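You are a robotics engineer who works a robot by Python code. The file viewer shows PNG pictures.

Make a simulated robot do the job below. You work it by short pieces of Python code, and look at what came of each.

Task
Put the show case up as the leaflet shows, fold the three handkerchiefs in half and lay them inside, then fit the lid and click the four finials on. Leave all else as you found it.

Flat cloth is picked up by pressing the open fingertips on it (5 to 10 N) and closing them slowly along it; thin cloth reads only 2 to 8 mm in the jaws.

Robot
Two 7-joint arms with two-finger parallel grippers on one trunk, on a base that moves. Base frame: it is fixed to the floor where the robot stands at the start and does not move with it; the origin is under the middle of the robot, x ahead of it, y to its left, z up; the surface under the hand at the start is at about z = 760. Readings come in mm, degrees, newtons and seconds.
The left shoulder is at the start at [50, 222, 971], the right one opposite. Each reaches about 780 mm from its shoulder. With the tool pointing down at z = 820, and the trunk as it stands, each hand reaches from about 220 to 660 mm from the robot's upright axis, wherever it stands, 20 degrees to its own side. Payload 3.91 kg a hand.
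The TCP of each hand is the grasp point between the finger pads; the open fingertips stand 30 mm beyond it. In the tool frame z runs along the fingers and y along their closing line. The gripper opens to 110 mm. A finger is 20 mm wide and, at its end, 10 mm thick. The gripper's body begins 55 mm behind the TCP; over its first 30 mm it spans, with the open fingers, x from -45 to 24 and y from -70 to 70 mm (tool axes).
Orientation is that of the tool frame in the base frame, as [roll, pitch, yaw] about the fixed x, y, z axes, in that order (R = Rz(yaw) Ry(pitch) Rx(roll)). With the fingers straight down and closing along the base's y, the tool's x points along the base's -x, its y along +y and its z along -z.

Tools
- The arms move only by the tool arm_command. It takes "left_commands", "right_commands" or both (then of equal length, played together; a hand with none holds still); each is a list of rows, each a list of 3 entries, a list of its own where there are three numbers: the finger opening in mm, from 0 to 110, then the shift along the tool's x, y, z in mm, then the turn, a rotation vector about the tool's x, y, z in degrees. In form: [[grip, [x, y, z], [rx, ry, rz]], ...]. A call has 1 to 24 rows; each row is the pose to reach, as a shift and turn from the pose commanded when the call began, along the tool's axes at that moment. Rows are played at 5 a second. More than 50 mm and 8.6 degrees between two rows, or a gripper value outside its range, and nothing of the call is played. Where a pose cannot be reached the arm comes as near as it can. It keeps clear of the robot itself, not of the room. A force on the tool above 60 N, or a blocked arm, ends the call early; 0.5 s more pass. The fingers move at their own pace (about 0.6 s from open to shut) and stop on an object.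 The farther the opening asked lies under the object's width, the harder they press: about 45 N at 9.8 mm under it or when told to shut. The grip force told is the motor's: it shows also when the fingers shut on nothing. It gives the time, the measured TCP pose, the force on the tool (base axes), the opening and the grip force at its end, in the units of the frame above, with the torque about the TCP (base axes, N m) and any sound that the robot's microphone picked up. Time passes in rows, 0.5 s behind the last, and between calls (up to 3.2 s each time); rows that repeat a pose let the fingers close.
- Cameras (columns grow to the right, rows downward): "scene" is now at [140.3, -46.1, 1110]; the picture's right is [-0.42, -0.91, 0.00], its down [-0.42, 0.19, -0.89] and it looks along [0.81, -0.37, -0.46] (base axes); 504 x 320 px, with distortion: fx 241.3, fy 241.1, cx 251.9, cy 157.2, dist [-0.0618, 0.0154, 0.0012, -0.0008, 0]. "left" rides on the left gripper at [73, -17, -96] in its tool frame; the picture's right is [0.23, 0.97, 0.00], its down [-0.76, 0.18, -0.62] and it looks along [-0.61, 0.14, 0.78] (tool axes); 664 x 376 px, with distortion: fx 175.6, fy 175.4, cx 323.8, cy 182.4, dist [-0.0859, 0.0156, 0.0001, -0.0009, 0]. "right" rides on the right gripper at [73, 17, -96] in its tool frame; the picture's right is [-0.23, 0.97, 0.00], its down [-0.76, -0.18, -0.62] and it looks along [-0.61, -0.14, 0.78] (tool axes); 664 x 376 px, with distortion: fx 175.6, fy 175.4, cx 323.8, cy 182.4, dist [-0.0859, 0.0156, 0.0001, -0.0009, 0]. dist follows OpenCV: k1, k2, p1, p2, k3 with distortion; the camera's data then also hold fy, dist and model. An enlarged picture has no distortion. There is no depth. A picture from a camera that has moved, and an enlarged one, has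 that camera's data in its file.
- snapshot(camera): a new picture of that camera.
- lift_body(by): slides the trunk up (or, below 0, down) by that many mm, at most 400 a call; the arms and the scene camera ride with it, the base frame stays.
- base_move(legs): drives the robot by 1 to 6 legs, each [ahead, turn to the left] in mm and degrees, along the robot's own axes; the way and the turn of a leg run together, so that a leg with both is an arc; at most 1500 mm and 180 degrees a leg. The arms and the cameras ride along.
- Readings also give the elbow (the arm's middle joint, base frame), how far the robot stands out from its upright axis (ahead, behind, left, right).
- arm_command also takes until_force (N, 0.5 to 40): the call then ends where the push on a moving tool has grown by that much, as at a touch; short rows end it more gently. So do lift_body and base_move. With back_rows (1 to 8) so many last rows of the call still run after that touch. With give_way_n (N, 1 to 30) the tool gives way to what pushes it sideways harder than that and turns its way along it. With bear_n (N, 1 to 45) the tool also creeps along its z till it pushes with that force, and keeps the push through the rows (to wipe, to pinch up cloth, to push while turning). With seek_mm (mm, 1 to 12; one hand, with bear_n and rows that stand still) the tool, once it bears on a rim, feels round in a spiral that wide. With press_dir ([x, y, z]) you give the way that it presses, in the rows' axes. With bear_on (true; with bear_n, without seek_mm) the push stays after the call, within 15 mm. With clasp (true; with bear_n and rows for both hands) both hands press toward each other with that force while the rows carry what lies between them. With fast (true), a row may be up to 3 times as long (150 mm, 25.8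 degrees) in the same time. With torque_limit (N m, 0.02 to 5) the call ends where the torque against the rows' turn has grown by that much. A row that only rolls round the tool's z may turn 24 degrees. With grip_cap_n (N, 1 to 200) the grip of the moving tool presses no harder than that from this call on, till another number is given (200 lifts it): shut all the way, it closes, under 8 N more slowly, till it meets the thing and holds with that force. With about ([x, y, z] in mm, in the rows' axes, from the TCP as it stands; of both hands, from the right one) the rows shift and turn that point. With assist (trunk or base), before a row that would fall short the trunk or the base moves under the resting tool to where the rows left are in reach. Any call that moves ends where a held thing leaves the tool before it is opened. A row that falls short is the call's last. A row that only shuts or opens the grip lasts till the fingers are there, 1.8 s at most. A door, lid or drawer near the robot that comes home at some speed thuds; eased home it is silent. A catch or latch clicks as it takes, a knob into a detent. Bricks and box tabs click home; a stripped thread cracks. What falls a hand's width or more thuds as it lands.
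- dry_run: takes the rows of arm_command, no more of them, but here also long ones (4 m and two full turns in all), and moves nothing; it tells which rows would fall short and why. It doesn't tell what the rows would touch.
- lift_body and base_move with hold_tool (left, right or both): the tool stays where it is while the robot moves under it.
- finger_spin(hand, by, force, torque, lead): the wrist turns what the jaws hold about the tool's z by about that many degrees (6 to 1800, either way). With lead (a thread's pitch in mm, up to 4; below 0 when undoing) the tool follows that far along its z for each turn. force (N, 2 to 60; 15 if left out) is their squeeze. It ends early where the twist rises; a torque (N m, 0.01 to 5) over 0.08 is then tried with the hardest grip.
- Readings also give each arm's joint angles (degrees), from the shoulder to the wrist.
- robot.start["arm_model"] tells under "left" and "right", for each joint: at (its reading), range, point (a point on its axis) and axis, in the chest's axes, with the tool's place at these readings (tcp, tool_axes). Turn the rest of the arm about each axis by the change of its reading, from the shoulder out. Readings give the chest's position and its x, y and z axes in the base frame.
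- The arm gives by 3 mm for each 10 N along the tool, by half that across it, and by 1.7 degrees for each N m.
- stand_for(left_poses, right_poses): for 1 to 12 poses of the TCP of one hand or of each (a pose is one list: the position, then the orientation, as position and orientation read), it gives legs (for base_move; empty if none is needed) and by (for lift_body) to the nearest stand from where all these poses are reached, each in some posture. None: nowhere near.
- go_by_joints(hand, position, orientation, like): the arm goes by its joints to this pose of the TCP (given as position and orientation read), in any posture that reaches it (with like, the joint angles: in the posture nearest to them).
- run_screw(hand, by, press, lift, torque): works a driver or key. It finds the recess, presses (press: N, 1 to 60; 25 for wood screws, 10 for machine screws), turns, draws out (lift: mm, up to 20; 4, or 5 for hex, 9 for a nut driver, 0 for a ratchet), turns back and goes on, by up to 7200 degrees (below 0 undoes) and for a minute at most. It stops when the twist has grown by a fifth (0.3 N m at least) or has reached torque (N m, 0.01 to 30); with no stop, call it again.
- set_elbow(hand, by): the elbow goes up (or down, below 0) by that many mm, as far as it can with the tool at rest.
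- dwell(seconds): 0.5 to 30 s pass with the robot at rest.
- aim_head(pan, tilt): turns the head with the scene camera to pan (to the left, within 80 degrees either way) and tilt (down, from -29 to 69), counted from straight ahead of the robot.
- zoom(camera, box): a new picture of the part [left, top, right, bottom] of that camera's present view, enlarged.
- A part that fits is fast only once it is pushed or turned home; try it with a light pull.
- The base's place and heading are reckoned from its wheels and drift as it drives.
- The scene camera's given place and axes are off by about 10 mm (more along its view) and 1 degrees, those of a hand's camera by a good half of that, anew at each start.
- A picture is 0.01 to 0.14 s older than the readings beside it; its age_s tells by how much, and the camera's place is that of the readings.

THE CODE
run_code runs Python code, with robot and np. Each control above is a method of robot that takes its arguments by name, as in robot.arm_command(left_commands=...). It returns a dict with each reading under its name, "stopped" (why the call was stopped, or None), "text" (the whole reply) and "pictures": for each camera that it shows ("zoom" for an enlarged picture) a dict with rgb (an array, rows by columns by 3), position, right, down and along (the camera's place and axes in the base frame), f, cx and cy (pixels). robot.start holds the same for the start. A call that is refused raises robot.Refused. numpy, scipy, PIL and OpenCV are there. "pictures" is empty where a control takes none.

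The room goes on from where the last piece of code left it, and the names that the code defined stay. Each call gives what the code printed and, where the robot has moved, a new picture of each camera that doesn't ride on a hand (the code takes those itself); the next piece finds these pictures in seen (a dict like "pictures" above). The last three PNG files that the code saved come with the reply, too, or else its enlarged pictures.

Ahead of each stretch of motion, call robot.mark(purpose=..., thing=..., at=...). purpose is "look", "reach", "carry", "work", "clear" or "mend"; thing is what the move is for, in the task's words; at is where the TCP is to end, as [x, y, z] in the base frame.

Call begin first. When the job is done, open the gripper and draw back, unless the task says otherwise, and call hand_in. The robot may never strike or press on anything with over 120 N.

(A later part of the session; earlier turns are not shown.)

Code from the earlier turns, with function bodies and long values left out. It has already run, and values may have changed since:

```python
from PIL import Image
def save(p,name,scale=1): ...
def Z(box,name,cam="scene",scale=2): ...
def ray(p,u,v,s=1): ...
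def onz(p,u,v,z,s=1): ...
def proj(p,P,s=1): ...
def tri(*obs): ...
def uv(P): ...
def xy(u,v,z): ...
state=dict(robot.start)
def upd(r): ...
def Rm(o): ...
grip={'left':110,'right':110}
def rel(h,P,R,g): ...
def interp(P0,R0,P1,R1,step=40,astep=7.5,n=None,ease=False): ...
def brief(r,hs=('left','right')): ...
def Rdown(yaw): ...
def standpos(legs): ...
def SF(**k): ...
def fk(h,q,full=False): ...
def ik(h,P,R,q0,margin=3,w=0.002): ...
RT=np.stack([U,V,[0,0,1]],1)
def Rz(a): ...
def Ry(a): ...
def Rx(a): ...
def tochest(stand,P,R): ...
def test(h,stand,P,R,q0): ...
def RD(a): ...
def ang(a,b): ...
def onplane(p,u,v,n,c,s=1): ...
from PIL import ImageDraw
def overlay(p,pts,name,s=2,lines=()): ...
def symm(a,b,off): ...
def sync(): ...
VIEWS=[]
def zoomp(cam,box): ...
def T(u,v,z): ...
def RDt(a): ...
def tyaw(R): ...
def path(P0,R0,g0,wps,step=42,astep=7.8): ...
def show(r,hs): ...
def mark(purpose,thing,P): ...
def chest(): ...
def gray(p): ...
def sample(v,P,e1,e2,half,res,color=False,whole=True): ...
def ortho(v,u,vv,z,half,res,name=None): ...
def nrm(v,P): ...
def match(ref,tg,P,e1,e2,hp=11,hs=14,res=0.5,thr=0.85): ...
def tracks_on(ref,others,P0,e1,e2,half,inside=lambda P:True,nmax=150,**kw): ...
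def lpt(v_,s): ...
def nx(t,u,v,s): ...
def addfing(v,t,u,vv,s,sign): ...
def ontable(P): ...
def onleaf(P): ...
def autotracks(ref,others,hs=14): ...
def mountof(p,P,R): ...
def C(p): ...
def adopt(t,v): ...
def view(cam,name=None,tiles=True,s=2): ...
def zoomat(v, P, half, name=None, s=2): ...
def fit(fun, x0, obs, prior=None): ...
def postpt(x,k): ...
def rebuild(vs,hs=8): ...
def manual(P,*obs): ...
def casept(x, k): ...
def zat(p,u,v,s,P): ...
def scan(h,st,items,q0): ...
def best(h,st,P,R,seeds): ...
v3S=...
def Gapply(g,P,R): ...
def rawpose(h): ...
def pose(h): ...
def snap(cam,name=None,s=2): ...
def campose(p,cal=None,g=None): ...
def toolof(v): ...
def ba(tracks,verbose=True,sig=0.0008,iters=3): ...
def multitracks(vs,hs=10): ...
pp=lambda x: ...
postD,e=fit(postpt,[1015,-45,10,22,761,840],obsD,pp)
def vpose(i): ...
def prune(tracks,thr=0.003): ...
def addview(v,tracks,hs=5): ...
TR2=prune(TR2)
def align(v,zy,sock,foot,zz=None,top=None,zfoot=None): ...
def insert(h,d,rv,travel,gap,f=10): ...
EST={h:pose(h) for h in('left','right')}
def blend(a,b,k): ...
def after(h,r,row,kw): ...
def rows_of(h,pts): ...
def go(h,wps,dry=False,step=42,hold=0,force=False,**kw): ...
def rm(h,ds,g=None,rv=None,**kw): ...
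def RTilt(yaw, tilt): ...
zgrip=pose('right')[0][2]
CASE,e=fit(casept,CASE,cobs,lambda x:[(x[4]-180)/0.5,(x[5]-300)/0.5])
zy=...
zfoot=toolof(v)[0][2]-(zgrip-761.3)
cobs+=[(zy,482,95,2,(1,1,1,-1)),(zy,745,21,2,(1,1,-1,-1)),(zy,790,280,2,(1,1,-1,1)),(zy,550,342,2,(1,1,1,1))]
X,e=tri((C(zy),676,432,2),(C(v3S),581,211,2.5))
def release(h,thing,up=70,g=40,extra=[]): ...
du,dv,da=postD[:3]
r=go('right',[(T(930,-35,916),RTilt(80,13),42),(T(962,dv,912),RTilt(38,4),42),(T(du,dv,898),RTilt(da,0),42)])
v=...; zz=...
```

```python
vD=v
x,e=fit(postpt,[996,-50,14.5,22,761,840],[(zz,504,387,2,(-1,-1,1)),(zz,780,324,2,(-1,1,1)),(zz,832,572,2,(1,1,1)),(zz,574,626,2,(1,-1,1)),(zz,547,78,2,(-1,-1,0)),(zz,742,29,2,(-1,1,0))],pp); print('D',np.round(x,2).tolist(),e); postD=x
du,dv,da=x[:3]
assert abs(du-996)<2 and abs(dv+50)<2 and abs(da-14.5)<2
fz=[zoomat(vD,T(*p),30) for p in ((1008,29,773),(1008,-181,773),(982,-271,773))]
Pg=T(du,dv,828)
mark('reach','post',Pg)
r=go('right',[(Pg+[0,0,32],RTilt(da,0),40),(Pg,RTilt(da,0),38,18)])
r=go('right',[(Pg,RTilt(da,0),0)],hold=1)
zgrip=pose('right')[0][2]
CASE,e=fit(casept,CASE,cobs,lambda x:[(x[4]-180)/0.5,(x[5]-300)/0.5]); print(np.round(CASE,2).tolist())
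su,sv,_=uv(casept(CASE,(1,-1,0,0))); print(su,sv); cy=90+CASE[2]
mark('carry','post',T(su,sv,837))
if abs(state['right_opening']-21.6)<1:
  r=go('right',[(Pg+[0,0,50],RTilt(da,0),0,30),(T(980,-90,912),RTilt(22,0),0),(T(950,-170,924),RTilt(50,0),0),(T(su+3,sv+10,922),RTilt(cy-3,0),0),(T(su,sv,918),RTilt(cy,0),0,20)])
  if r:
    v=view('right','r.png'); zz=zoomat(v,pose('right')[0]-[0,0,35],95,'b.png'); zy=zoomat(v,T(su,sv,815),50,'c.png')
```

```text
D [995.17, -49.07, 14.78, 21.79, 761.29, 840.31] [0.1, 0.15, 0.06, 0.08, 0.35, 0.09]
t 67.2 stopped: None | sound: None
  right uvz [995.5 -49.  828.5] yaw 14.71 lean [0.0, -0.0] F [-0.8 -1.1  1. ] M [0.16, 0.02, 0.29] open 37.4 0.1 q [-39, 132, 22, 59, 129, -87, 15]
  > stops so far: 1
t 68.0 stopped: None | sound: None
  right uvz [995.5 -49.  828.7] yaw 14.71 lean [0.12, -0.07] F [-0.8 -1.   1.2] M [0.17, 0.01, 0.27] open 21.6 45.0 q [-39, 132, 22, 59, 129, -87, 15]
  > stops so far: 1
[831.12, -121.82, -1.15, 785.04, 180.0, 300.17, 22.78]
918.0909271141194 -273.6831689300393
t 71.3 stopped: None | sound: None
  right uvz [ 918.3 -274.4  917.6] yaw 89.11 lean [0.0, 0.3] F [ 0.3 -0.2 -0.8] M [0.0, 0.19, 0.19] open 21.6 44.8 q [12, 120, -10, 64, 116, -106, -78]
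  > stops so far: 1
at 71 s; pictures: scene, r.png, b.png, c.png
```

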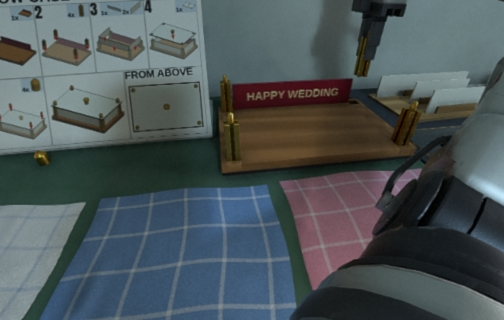

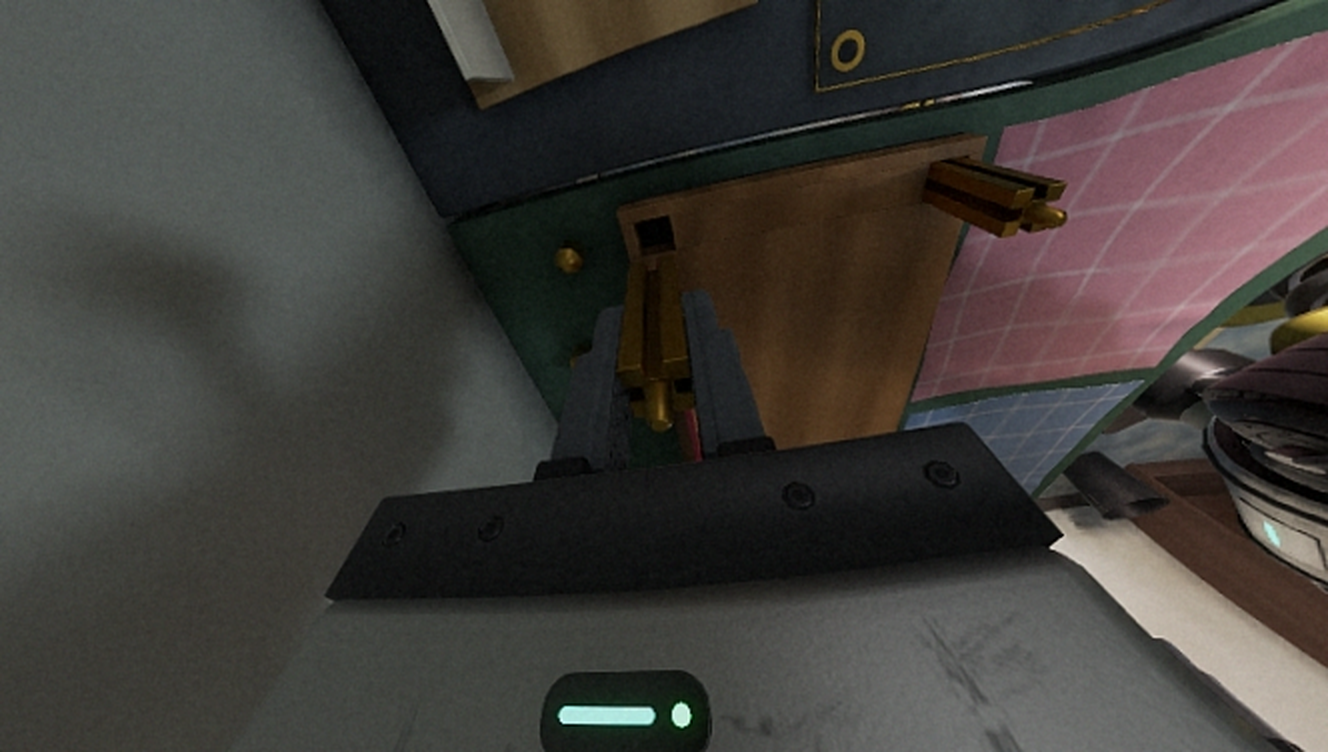

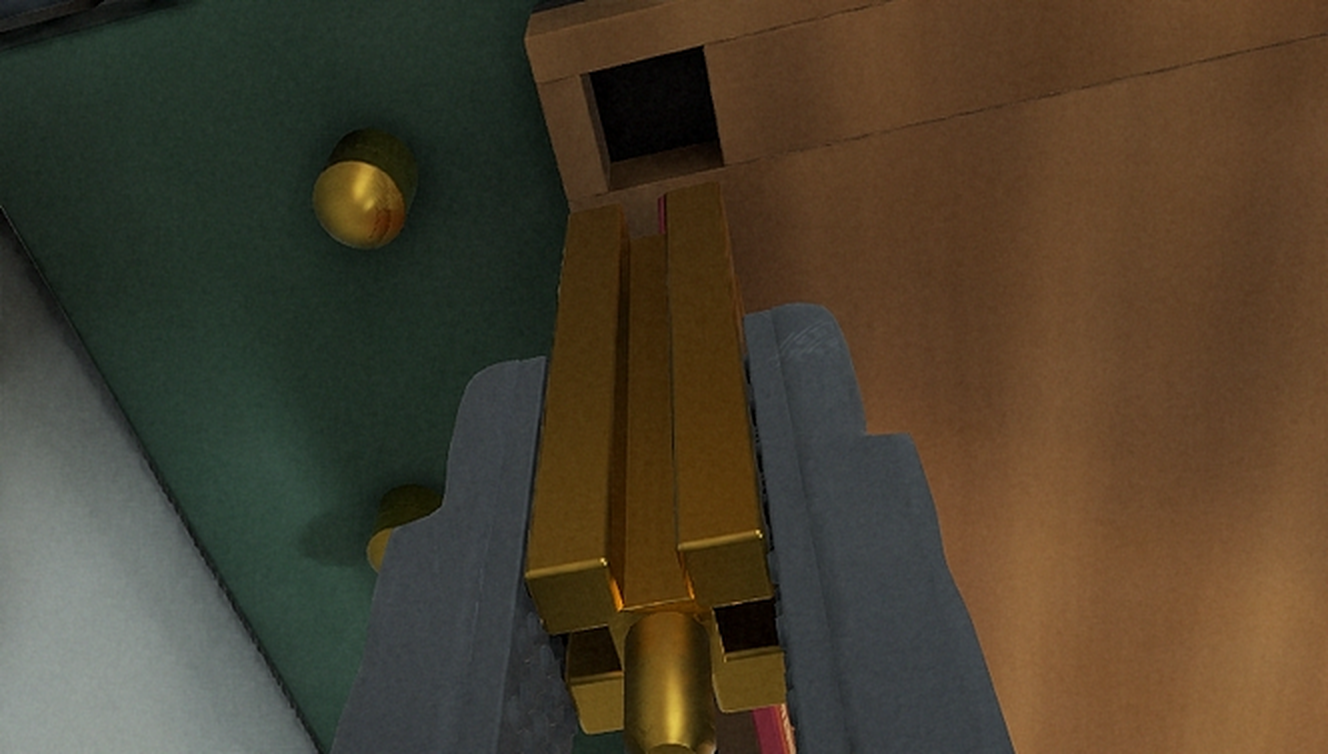

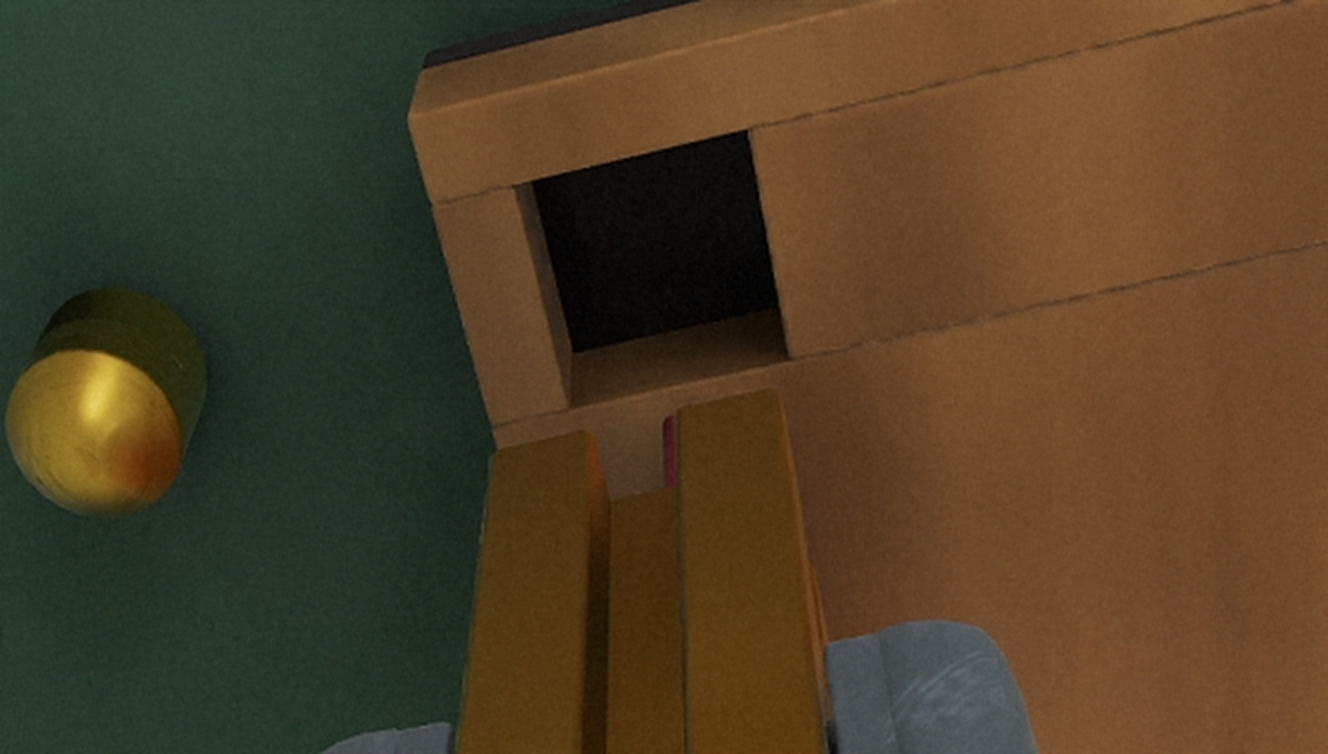

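```python
vBR=v; zF3=zy
zfoot=toolof(v)[0][2]-(zgrip-761.3)
align(v,zy,[(513,186),(749,129),(790,360),(568,410)],[(494,450),(778,388)],zz,[(525,574),(763,529)],zfoot)
cobs+=[(zy,513,186,2,(1,-1,1,-1)),(zy,749,129,2,(1,-1,-1,-1)),(zy,790,360,2,(1,-1,-1,1)),(zy,568,410,2,(1,-1,1,1))]
addview(v,TR2)
```

```text
socket [[929.89, -284.95], [906.61, -284.6], [907.14, -261.63], [930.41, -261.97]]
foot [[928.48, -285.54], [907.02, -285.11]] 849.5973051116376
top [[928.75, -285.63], [907.05, -285.64]]
near-edge mids [918.25, -284.78] [917.75, -285.33] len 23.28 21.47 ang 179.14 178.86
tool [918.23, -274.55, 917.0] yaw 89.08 lean [0.01, 0.26]
matched 47
at 71 s; pictures: none, as the robot has not moved
```

```python
mark('carry','post',T(918.5,-273.3,837))
r=insert('right',(0.5,1.2),(-0.15,-0.1,0.1),zfoot-769.8,zfoot-785.2)
print(zgrip+9)
vs_=view('scene'); zk=zoomat(vs_,T(930,-490,800),65,'b.png')
```

```text
t 75.0 stopped: None | sound: None
  right uvz [ 918.4 -272.9  837.8] yaw 88.91 lean [0.2, -0.0] F [-0.8 -1.3  5. ] M [0.08, -0.0, 0.15] open 21.6 44.8 q [25, 115, -25, 76, 111, -97, -73]
  > stops so far: 1
837.7
at 75 s; pictures: scene, b.png
```

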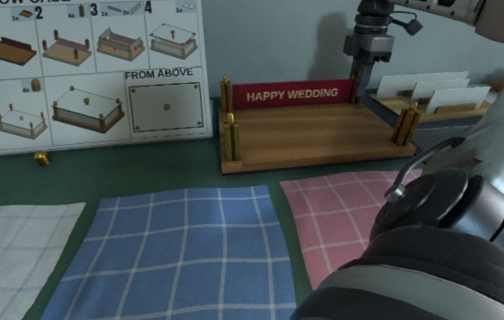

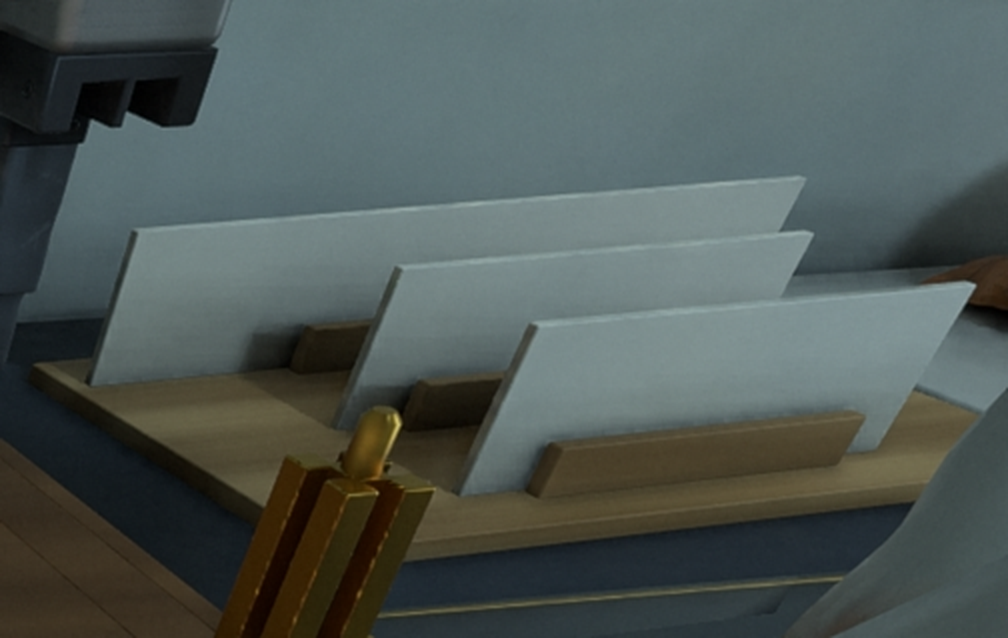

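```python
v1=C(VIEWS[1]); ck=C(zk)
for n,a,b in [('s2 far top',(112,127),(975,285)),('s2 near top',(390,342),(536,326)),('s1 far top',(90,189),(813,234)),('s1 near top',(357,371),(402,269)),('long near top',(389,432),(137,233)),('s2 far bot',(230,125),(878,450)),('s2 near bot',(423,305),(464,496))]:
    X,e=tri((v1,*a,2),(ck,*b,2)); print(n,uv(X),e)
print('long far top',uv(onz(ck,805,179,833,2)),'long near bot',uv(onz(ck,93,385,771,2)))
print('block top',zat(zk,555,447,2,onz(ck,540,497,771,2)))
```

```text
s2 far top [ 875.6 -607.   825.6] [0.2, 0.2]
s2 near top [ 869.3 -440.9  825.8] [0.6, 0.6]
s1 far top [ 931.2 -605.3  825. ] [0.5, 0.5]
s1 near top [ 923.1 -437.8  825.8] [0.1, 0.1]
long near top [ 974.5 -374.9  824.8] [0.9, 0.9]
s2 far bot [ 874.  -606.2  769. ] [0.1, 0.1]
s2 near bot [ 870.2 -442.8  769.2] [2.2, 2.2]
long far top [ 967.1 -634.3  833. ] long near bot [ 970.2 -372.6  771. ]
block top 787.762500897329
at 75 s; pictures: none, as the robot has not moved
```

```python
r=release('right','post',68)
mark('reach','short pane',T(872.5,-522,825))
r=go('right',[(T(905,-340,908),RTilt(90,-5),34),(T(875,-490,890),RTilt(92.5,-17),26),(T(872.5,-520,875),RTilt(92.5,-18),26,25)])
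if r:
    v=view('right','r.png')
```

```text
t 76.7 stopped: None | sound: None
  right uvz [ 918.7 -272.2  905.3] yaw 88.91 lean [0.1, -0.0] F [-0.2 -0.1  0.8] M [-0.0, 0.12, 0.04] open 39.5 0.0 q [15, 118, -10, 67, 114, -105, -76]
  > stops so far: 1
t 79.0 stopped: None | sound: None
  right uvz [ 872.3 -520.4  874.6] yaw 92.61 lean [0.71, -17.79] F [-0.8  0.4  1.9] M [-0.05, -0.06, 0.14] open 25.5 0.1 q [34, 119, -44, 47, 95, -94, -115]
  > stops so far: 1
at 79 s; pictures: scene, r.png
```

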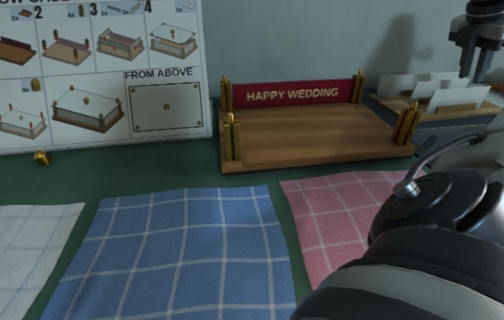

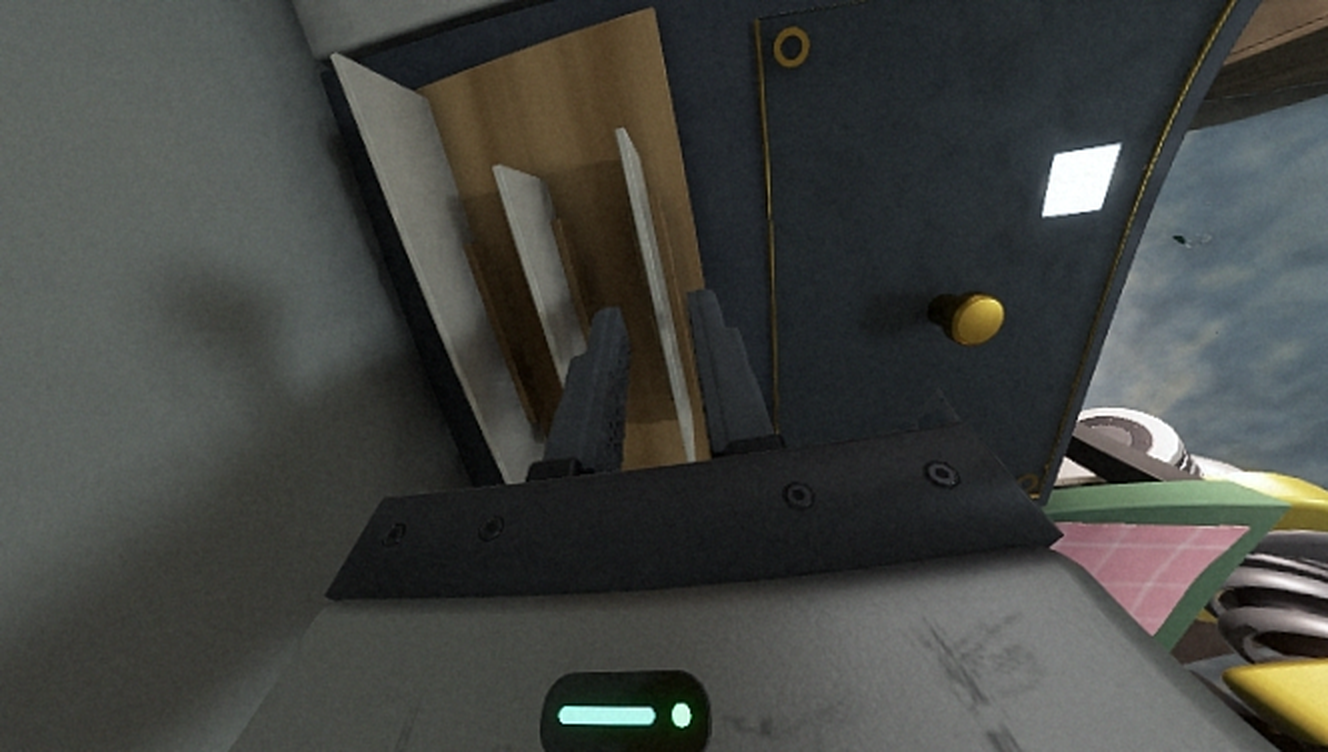

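```python
vP=v
def gridortho(v,u,vv,z,half,res,name,step=10,marks=()):
    im=Image.fromarray(ortho(v,u,vv,z,half,res)); d=ImageDraw.Draw(im); n=int(round(half/res)); N=2*n+1
    for k in range(int((u-half)//step),int((u+half)//step)+2):
        y=n-(k*step-u)/res; d.line([0,y,8,y],fill=(255,255,0)); d.line([N-8,y,N,y],fill=(255,255,0)); d.text((10,y-5),str(k*step),fill=(255,255,0))
    for k in range(int((vv-half)//step),int((vv+half)//step)+2):
        x=n-(k*step-vv)/res; d.line([x,0,x,8],fill=(255,255,0)); d.line([x,N-8,x,N],fill=(255,255,0))
        if k%2==0: d.text((x-10,10),str(k*step),fill=(255,255,0))
    for (a,b) in marks:
        x=n-(b-vv)/res; y=n-(a-u)/res; d.line([x-4,y,x+4,y],fill=(255,0,0)); d.line([x,y-4,x,y+4],fill=(255,0,0))
    im.save(name); return lambda x,y:(round(u+(n-y)*res,2),round(vv+(n-x)*res,2))
z1=zoomat(vP,T(875,-600,815),35,'a.png'); z2=zoomat(vP,T(930,-600,815),35); z3=zoomat(vP,T(987,-655,815),35); z4=zoomat(vP,T(872,-500,825),50)
zkn=zoomat(vP,T(720,-490,785),35,'c.png')
f=gridortho(vP,930,-560,825.5,125,0.25,'b.png')
```

```text
at 79 s; pictures: a.png, c.png, b.png
```

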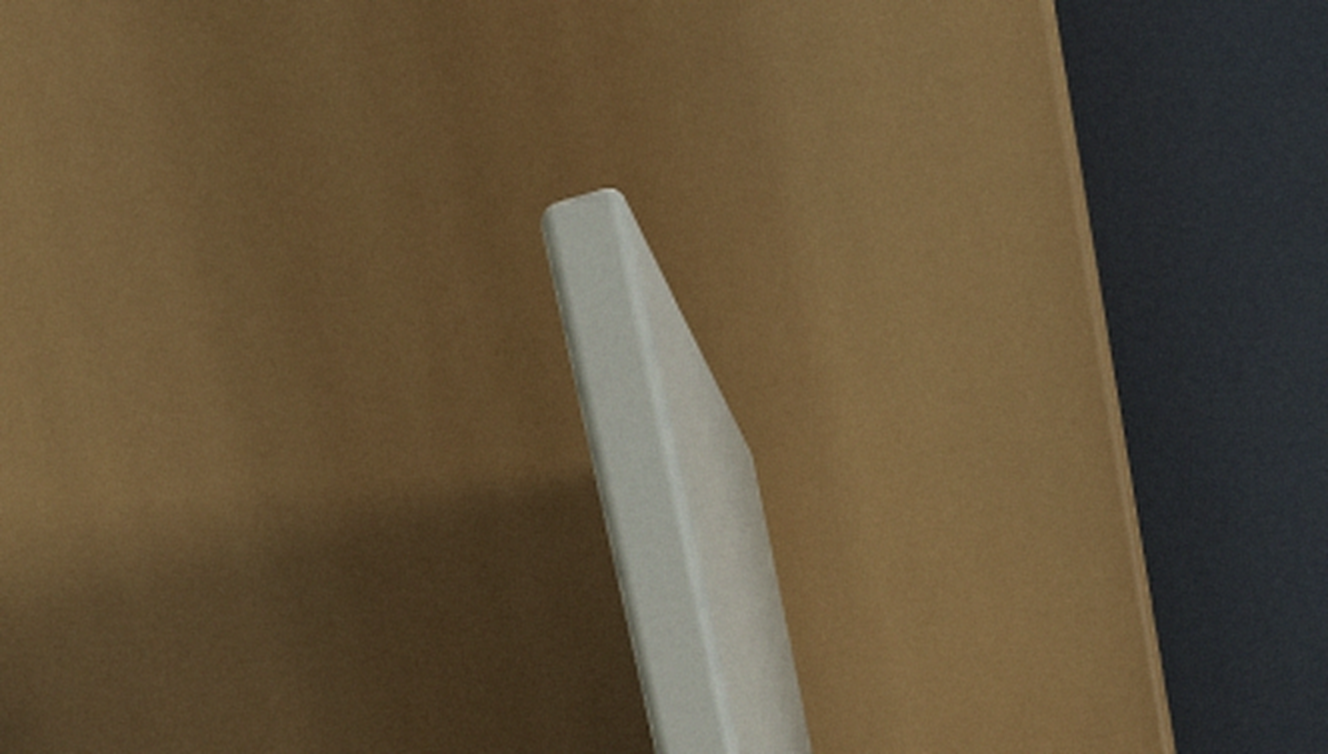

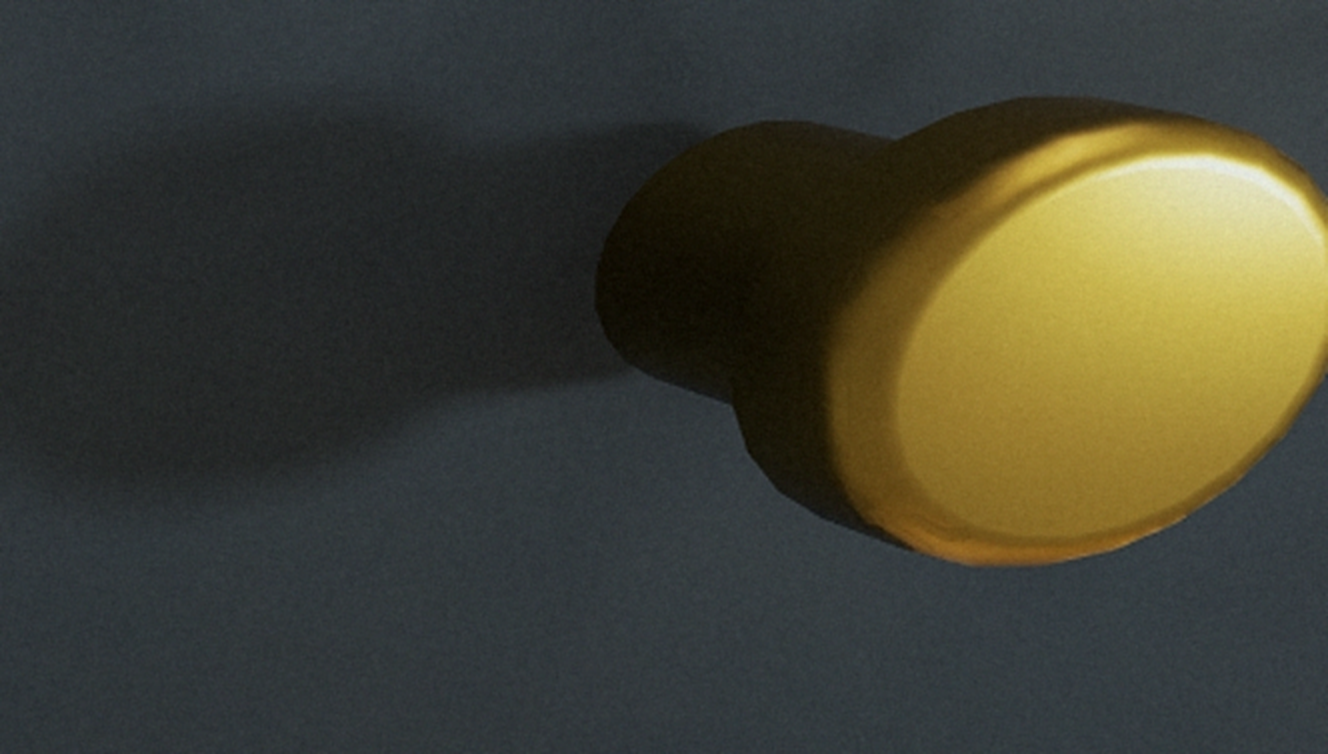

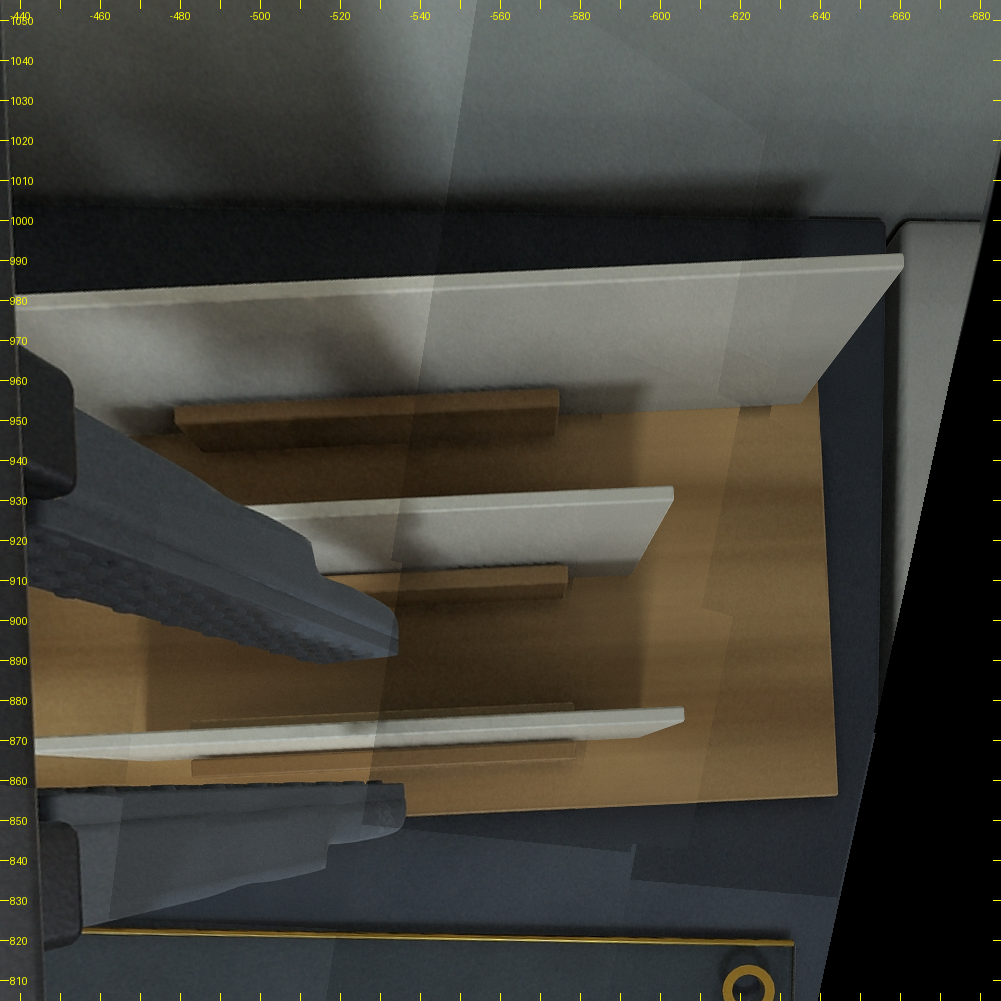

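```python
def panepose(far,length,off,z,yaw=92.74):
    d=Rz(yaw)@np.array([1,0,0]); c=np.array([far[0],far[1],z])+d*(length/2+off); return T(*c)
Pg=panepose((876.35,-606.0),166,4.6,825); print(uv(Pg))
Rg=RTilt(92.74,-18)
mark('reach','short pane',Pg)
r=go('right',[(Pg+[0,0,25],Rg,22),(Pg,Rg,20,14)])
r=go('right',[(Pg,Rg,0)],hold=1)
vg=view('right',tiles=False); Pgrip,Rgrip=toolof(vg); print(uv(Pgrip),tyaw(Rgrip))
zg=zoomat(vg,T(874,-560,815),110,'a.png')
```

```text
[ 872.2 -518.5  825. ]
t 80.0 stopped: None | sound: None
  right uvz [ 872.7 -518.8  824.9] yaw 92.51 lean [0.68, -17.88] F [-0.2 -1.1  1. ] M [0.07, -0.01, 0.26] open 21.6 0.1 q [41, 119, -56, 55, 96, -88, -110]
  > stops so far: 1
t 80.4 stopped: None | sound: None
  right uvz [ 872.7 -518.6  824.7] yaw 93.11 lean [0.87, -17.78] F [-1.1 -0.8  0.5] M [-0.11, 0.03, 0.27] open 3.1 44.7 q [41, 119, -56, 55, 96, -88, -110]
  > stops so far: 1
[ 872.6 -518.8  824.1] 93.09445589555365
at 80 s; pictures: scene, a.png
```

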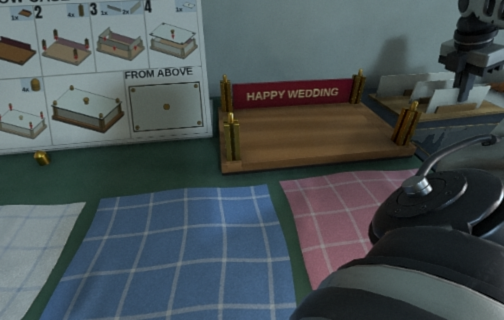

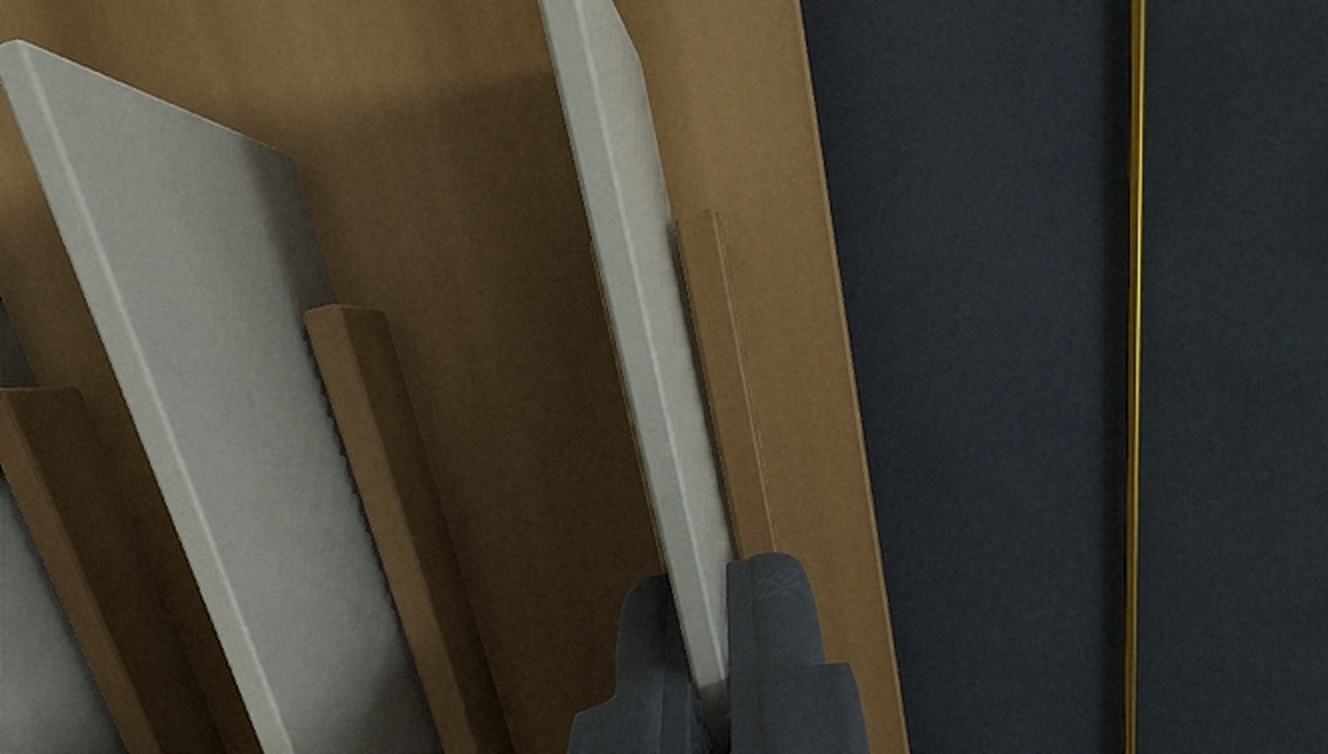

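```python
CASE,e=fit(casept,CASE,cobs[19:]+cobs[12:16],lambda x:[(x[4]-180)/0.3,(x[5]-300)/0.3,(x[3]-785.15)/0.1]); print(np.round(CASE,2).tolist(),e)
def sock(a,b): return casept(CASE,(a,b,0,0))
ca=CASE[2]; mid=(sock(1,1)+sock(-1,1))/2
Pt=mid+RT@Rz(ca)@np.array([4.4,0,0]); Pt[2]=913; print(uv(Pt))
mark('carry','short pane',[Pt[0],Pt[1],841])
r=go('right',[(Pg+[0,0,12],Rg,0),(Pg+[0,0,36],Rg,0),(T(870,-490,903),RTilt(89,-18),0,48),(T(850,-320,933),RTilt(60,-18),0,48),(T(840,-90,935),RTilt(16,-18),0,48),(Pt+[0,0,18],RTilt(ca,-18),0,42),(Pt,RTilt(ca,-18),0,10)])
if r:
    v=view('right','r.png'); zy=zoomat(v,T(752,30,852),45,'b.png')
    vs_=view('scene',tiles=False); zs=zoomat(vs_,T(840,28,860),45,'c.png')
```

```text
[831.32, -121.55, -1.1, 785.15, 180.02, 300.01, 22.98] [0.45, 0.55, 0.19, 0.5, 0.07, 0.21, 0.12, 0.33, 0.43, 0.4, 0.19, 0.13, 0.06, 0.27, 0.27, 0.05, 0.23, 0.07]
[838.6  28.3 913. ]
t 84.6 stopped: None | sound: None
  right uvz [837.9  28.6 914. ] yaw -0.99 lean [-17.6, 0.7] F [-1.1 -2.2  1.1] M [0.38, -0.28, 0.19] open 3.1 44.7 q [-27, 134, 33, 78, 143, -106, 56]
  > stops so far: 1
at 85 s; pictures: scene, r.png, b.png, c.png
```

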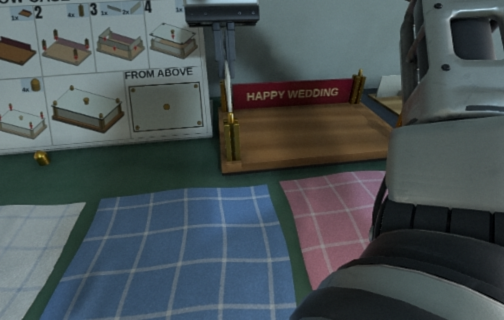

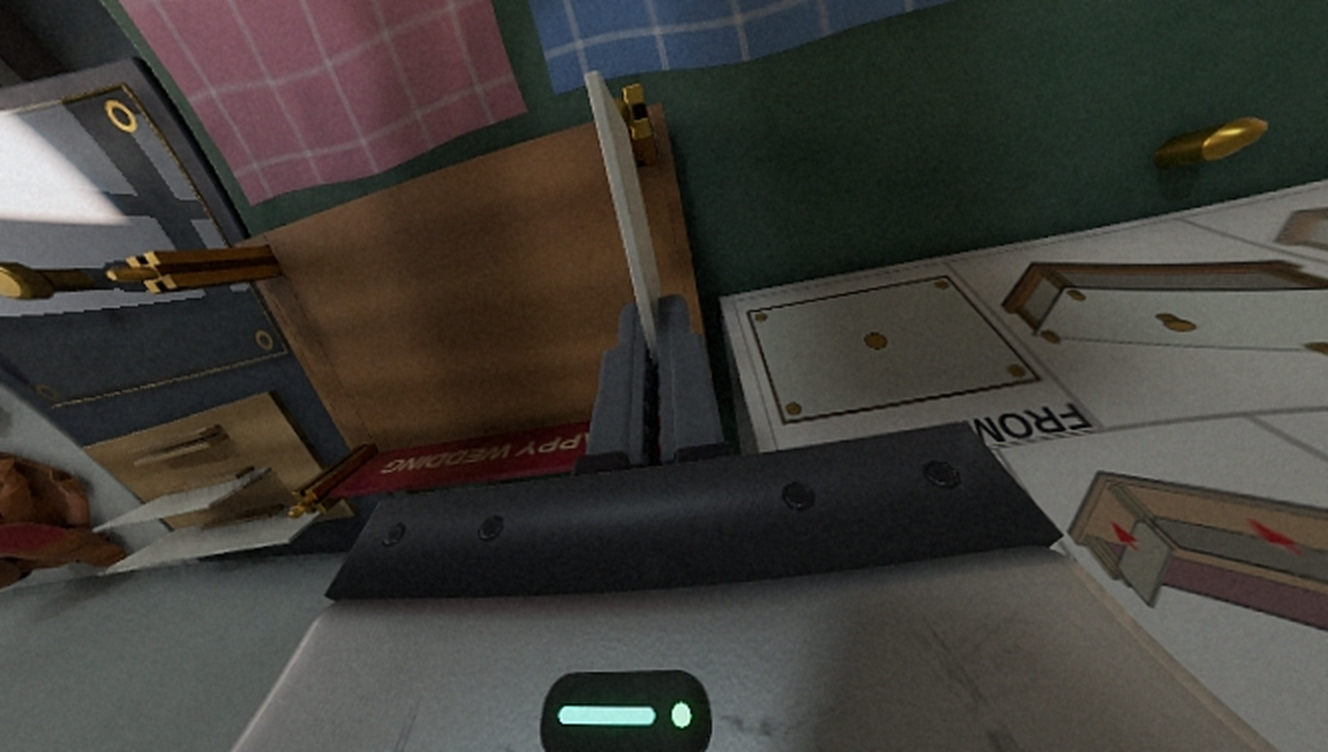

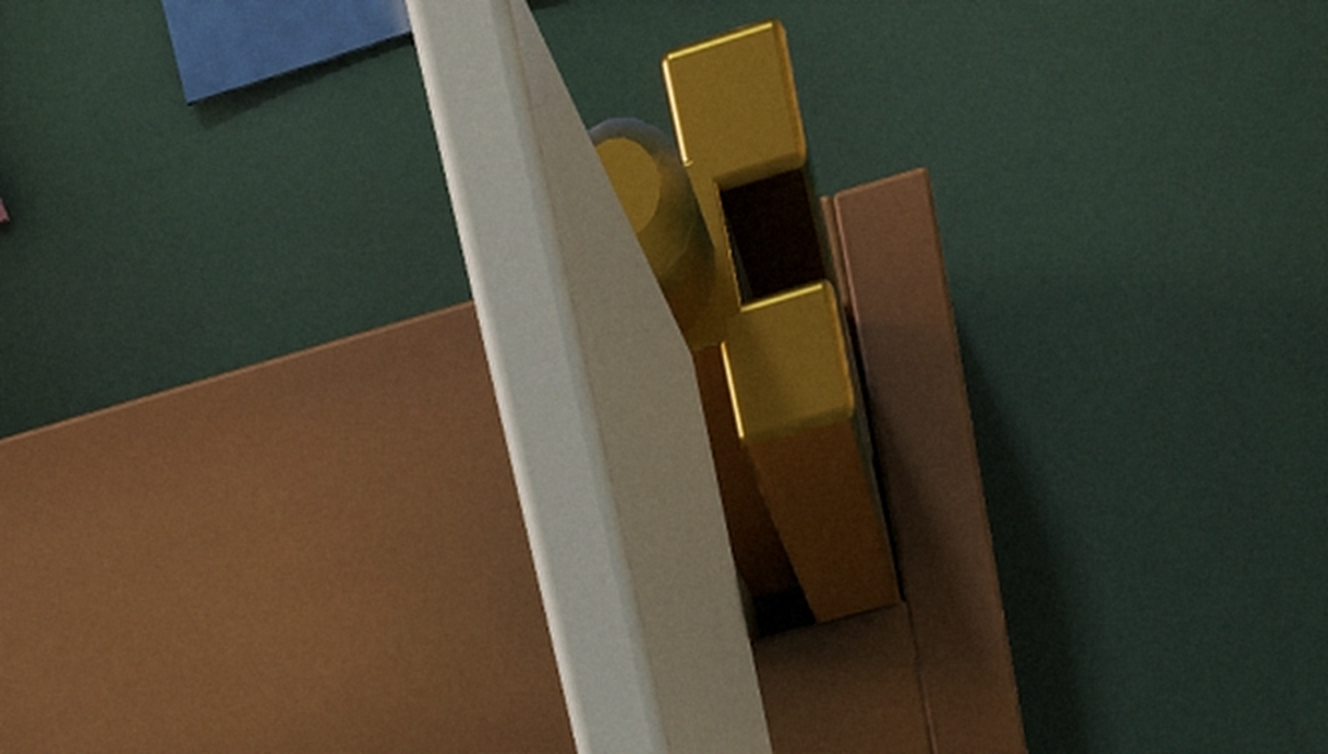

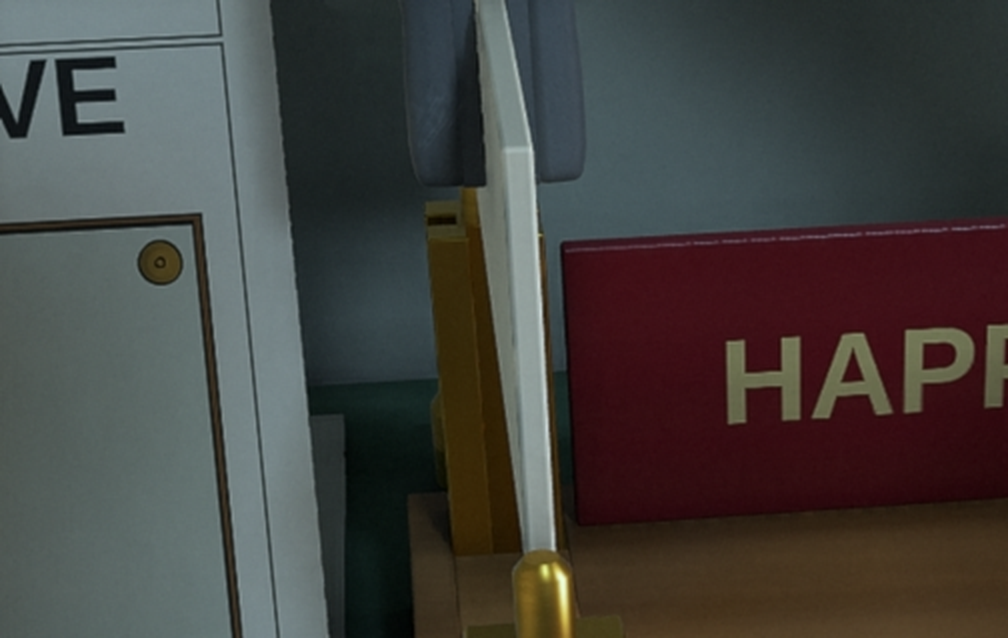

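```python
Pn,Rn=toolof(v); zb_=Pn[2]-(Pgrip[2]-769.2); print('tool',uv(Pn),tyaw(Rn),'pane bottom',zb_)
c=C(zy)
for n,(a,b,z) in dict(pane_corner=(694,352,zb_),pane_edge=(772,754,zb_),slot_bottom=(721,342,849),slot_mouth=(741,443,849),post_outer=(856,413,849),post_outer2=(781,18,849)).items(): print(n,np.round(uv(onz(c,a,b,z,2)),2).tolist())
addview(v,TR2)
```

```text
tool [838.1  28.2 913.4] -1.0177516768551775 pane bottom 858.4760595286192
pane_corner [751.94, 32.59, 858.48]
pane_edge [774.59, 31.93, 858.48]
slot_bottom [749.37, 33.86, 849.0]
slot_mouth [755.13, 33.74, 849.0]
post_outer [755.39, 41.51, 849.0]
post_outer2 [733.87, 41.76, 849.0]
matched 58
at 85 s; pictures: none, as the robot has not moved
```

```python
def slide(h,d,rv,travel,gap,f=7):
    zs=[gap*0.35,gap*0.7,gap+1,gap+5]+list(np.linspace(gap+10,travel-2,12))+[travel+1,travel+3.5]
    k=[0.7,1]+[1]*(len(zs)-2)
    return rm(h,[(d[0]*a,d[1]*a,-z) for a,z in zip(k,zs)],rv=[np.array(rv)*a for a in k],until_force=f)
r=slide('right',(-0.5,-0.25),(-0.4,0,-0.2),73.3,9.5)
print('expected',Pgrip[2]+785.15-769.2)
```

```text
t 89.0 stopped: stopped in row 18 (right hand): the force on the tool changed by as much as was asked; the commanded pose now lies on the row's line, as far along as the tool got | sound: None
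  right uvz [838.   28.1 841.6] yaw -1.09 lean [-17.8, 0.24] F [-0.8 -2.1  2.6] M [0.18, -0.2, 0.07] open 3.1 45.0 q [-30, 130, 30, 87, 139, -96, 57]
  > stops so far: 1
  > stopped in row 18 (right hand): the force on the tool changed by as much as was asked; the commanded pose now lies on the row's line, as far along as the tool got
expected 840.0459741618702
at 89 s; pictures: scene
```

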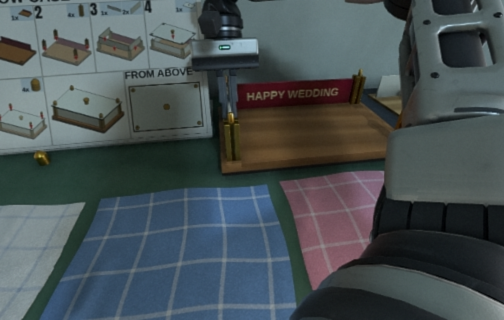

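```python
r=release('right','short pane',62,g=22)
Pg=panepose((931.6,-603.3),166,16,825); print(uv(Pg)); Rg=RTilt(92.74,-25)
mark('reach','short pane',Pg)
r=go('right',[(T(845,-90,915),RTilt(14,-18),22,46),(T(880,-320,912),RTilt(62,-22),22,46),(Pg+T(-3,25,62),RTilt(90,-25),22,46),(Pg+[0,0,45],Rg,22,25)])
if r:
    v=view('right','r.png'); z1=zoomat(v,T(931,-590,815),45); z4=zoomat(v,T(927,-500,825),50)
    f=gridortho(v,950,-550,825.5,120,0.25,'b.png')
    vs_=view('scene',tiles=False); zs=zoomat(vs_,T(840,0,820),60,'c.png')
```

```text
t 90.7 stopped: None | sound: None
  right uvz [836.9  28.  903.2] yaw -1.09 lean [-17.8, 0.24] F [-0.9 -1.4  0.3] M [0.06, -0.19, 0.16] open 22.1 0.1 q [-28, 134, 32, 79, 143, -104, 56]
  > stops so far: 1
[ 926.9 -504.4  825. ]
t 94.3 stopped: None | sound: None
  right uvz [ 924.5 -505.2  872. ] yaw 92.61 lean [1.11, -24.37] F [-1.4  0.7  1.7] M [-0.19, -0.15, 0.02] open 22.1 0.0 q [13, 115, -30, 40, 94, -90, -112]
  > stops so far: 1
  tracking off by [-2.4 -0.8  2. ]
at 94 s; pictures: scene, r.png, b.png, c.png
```

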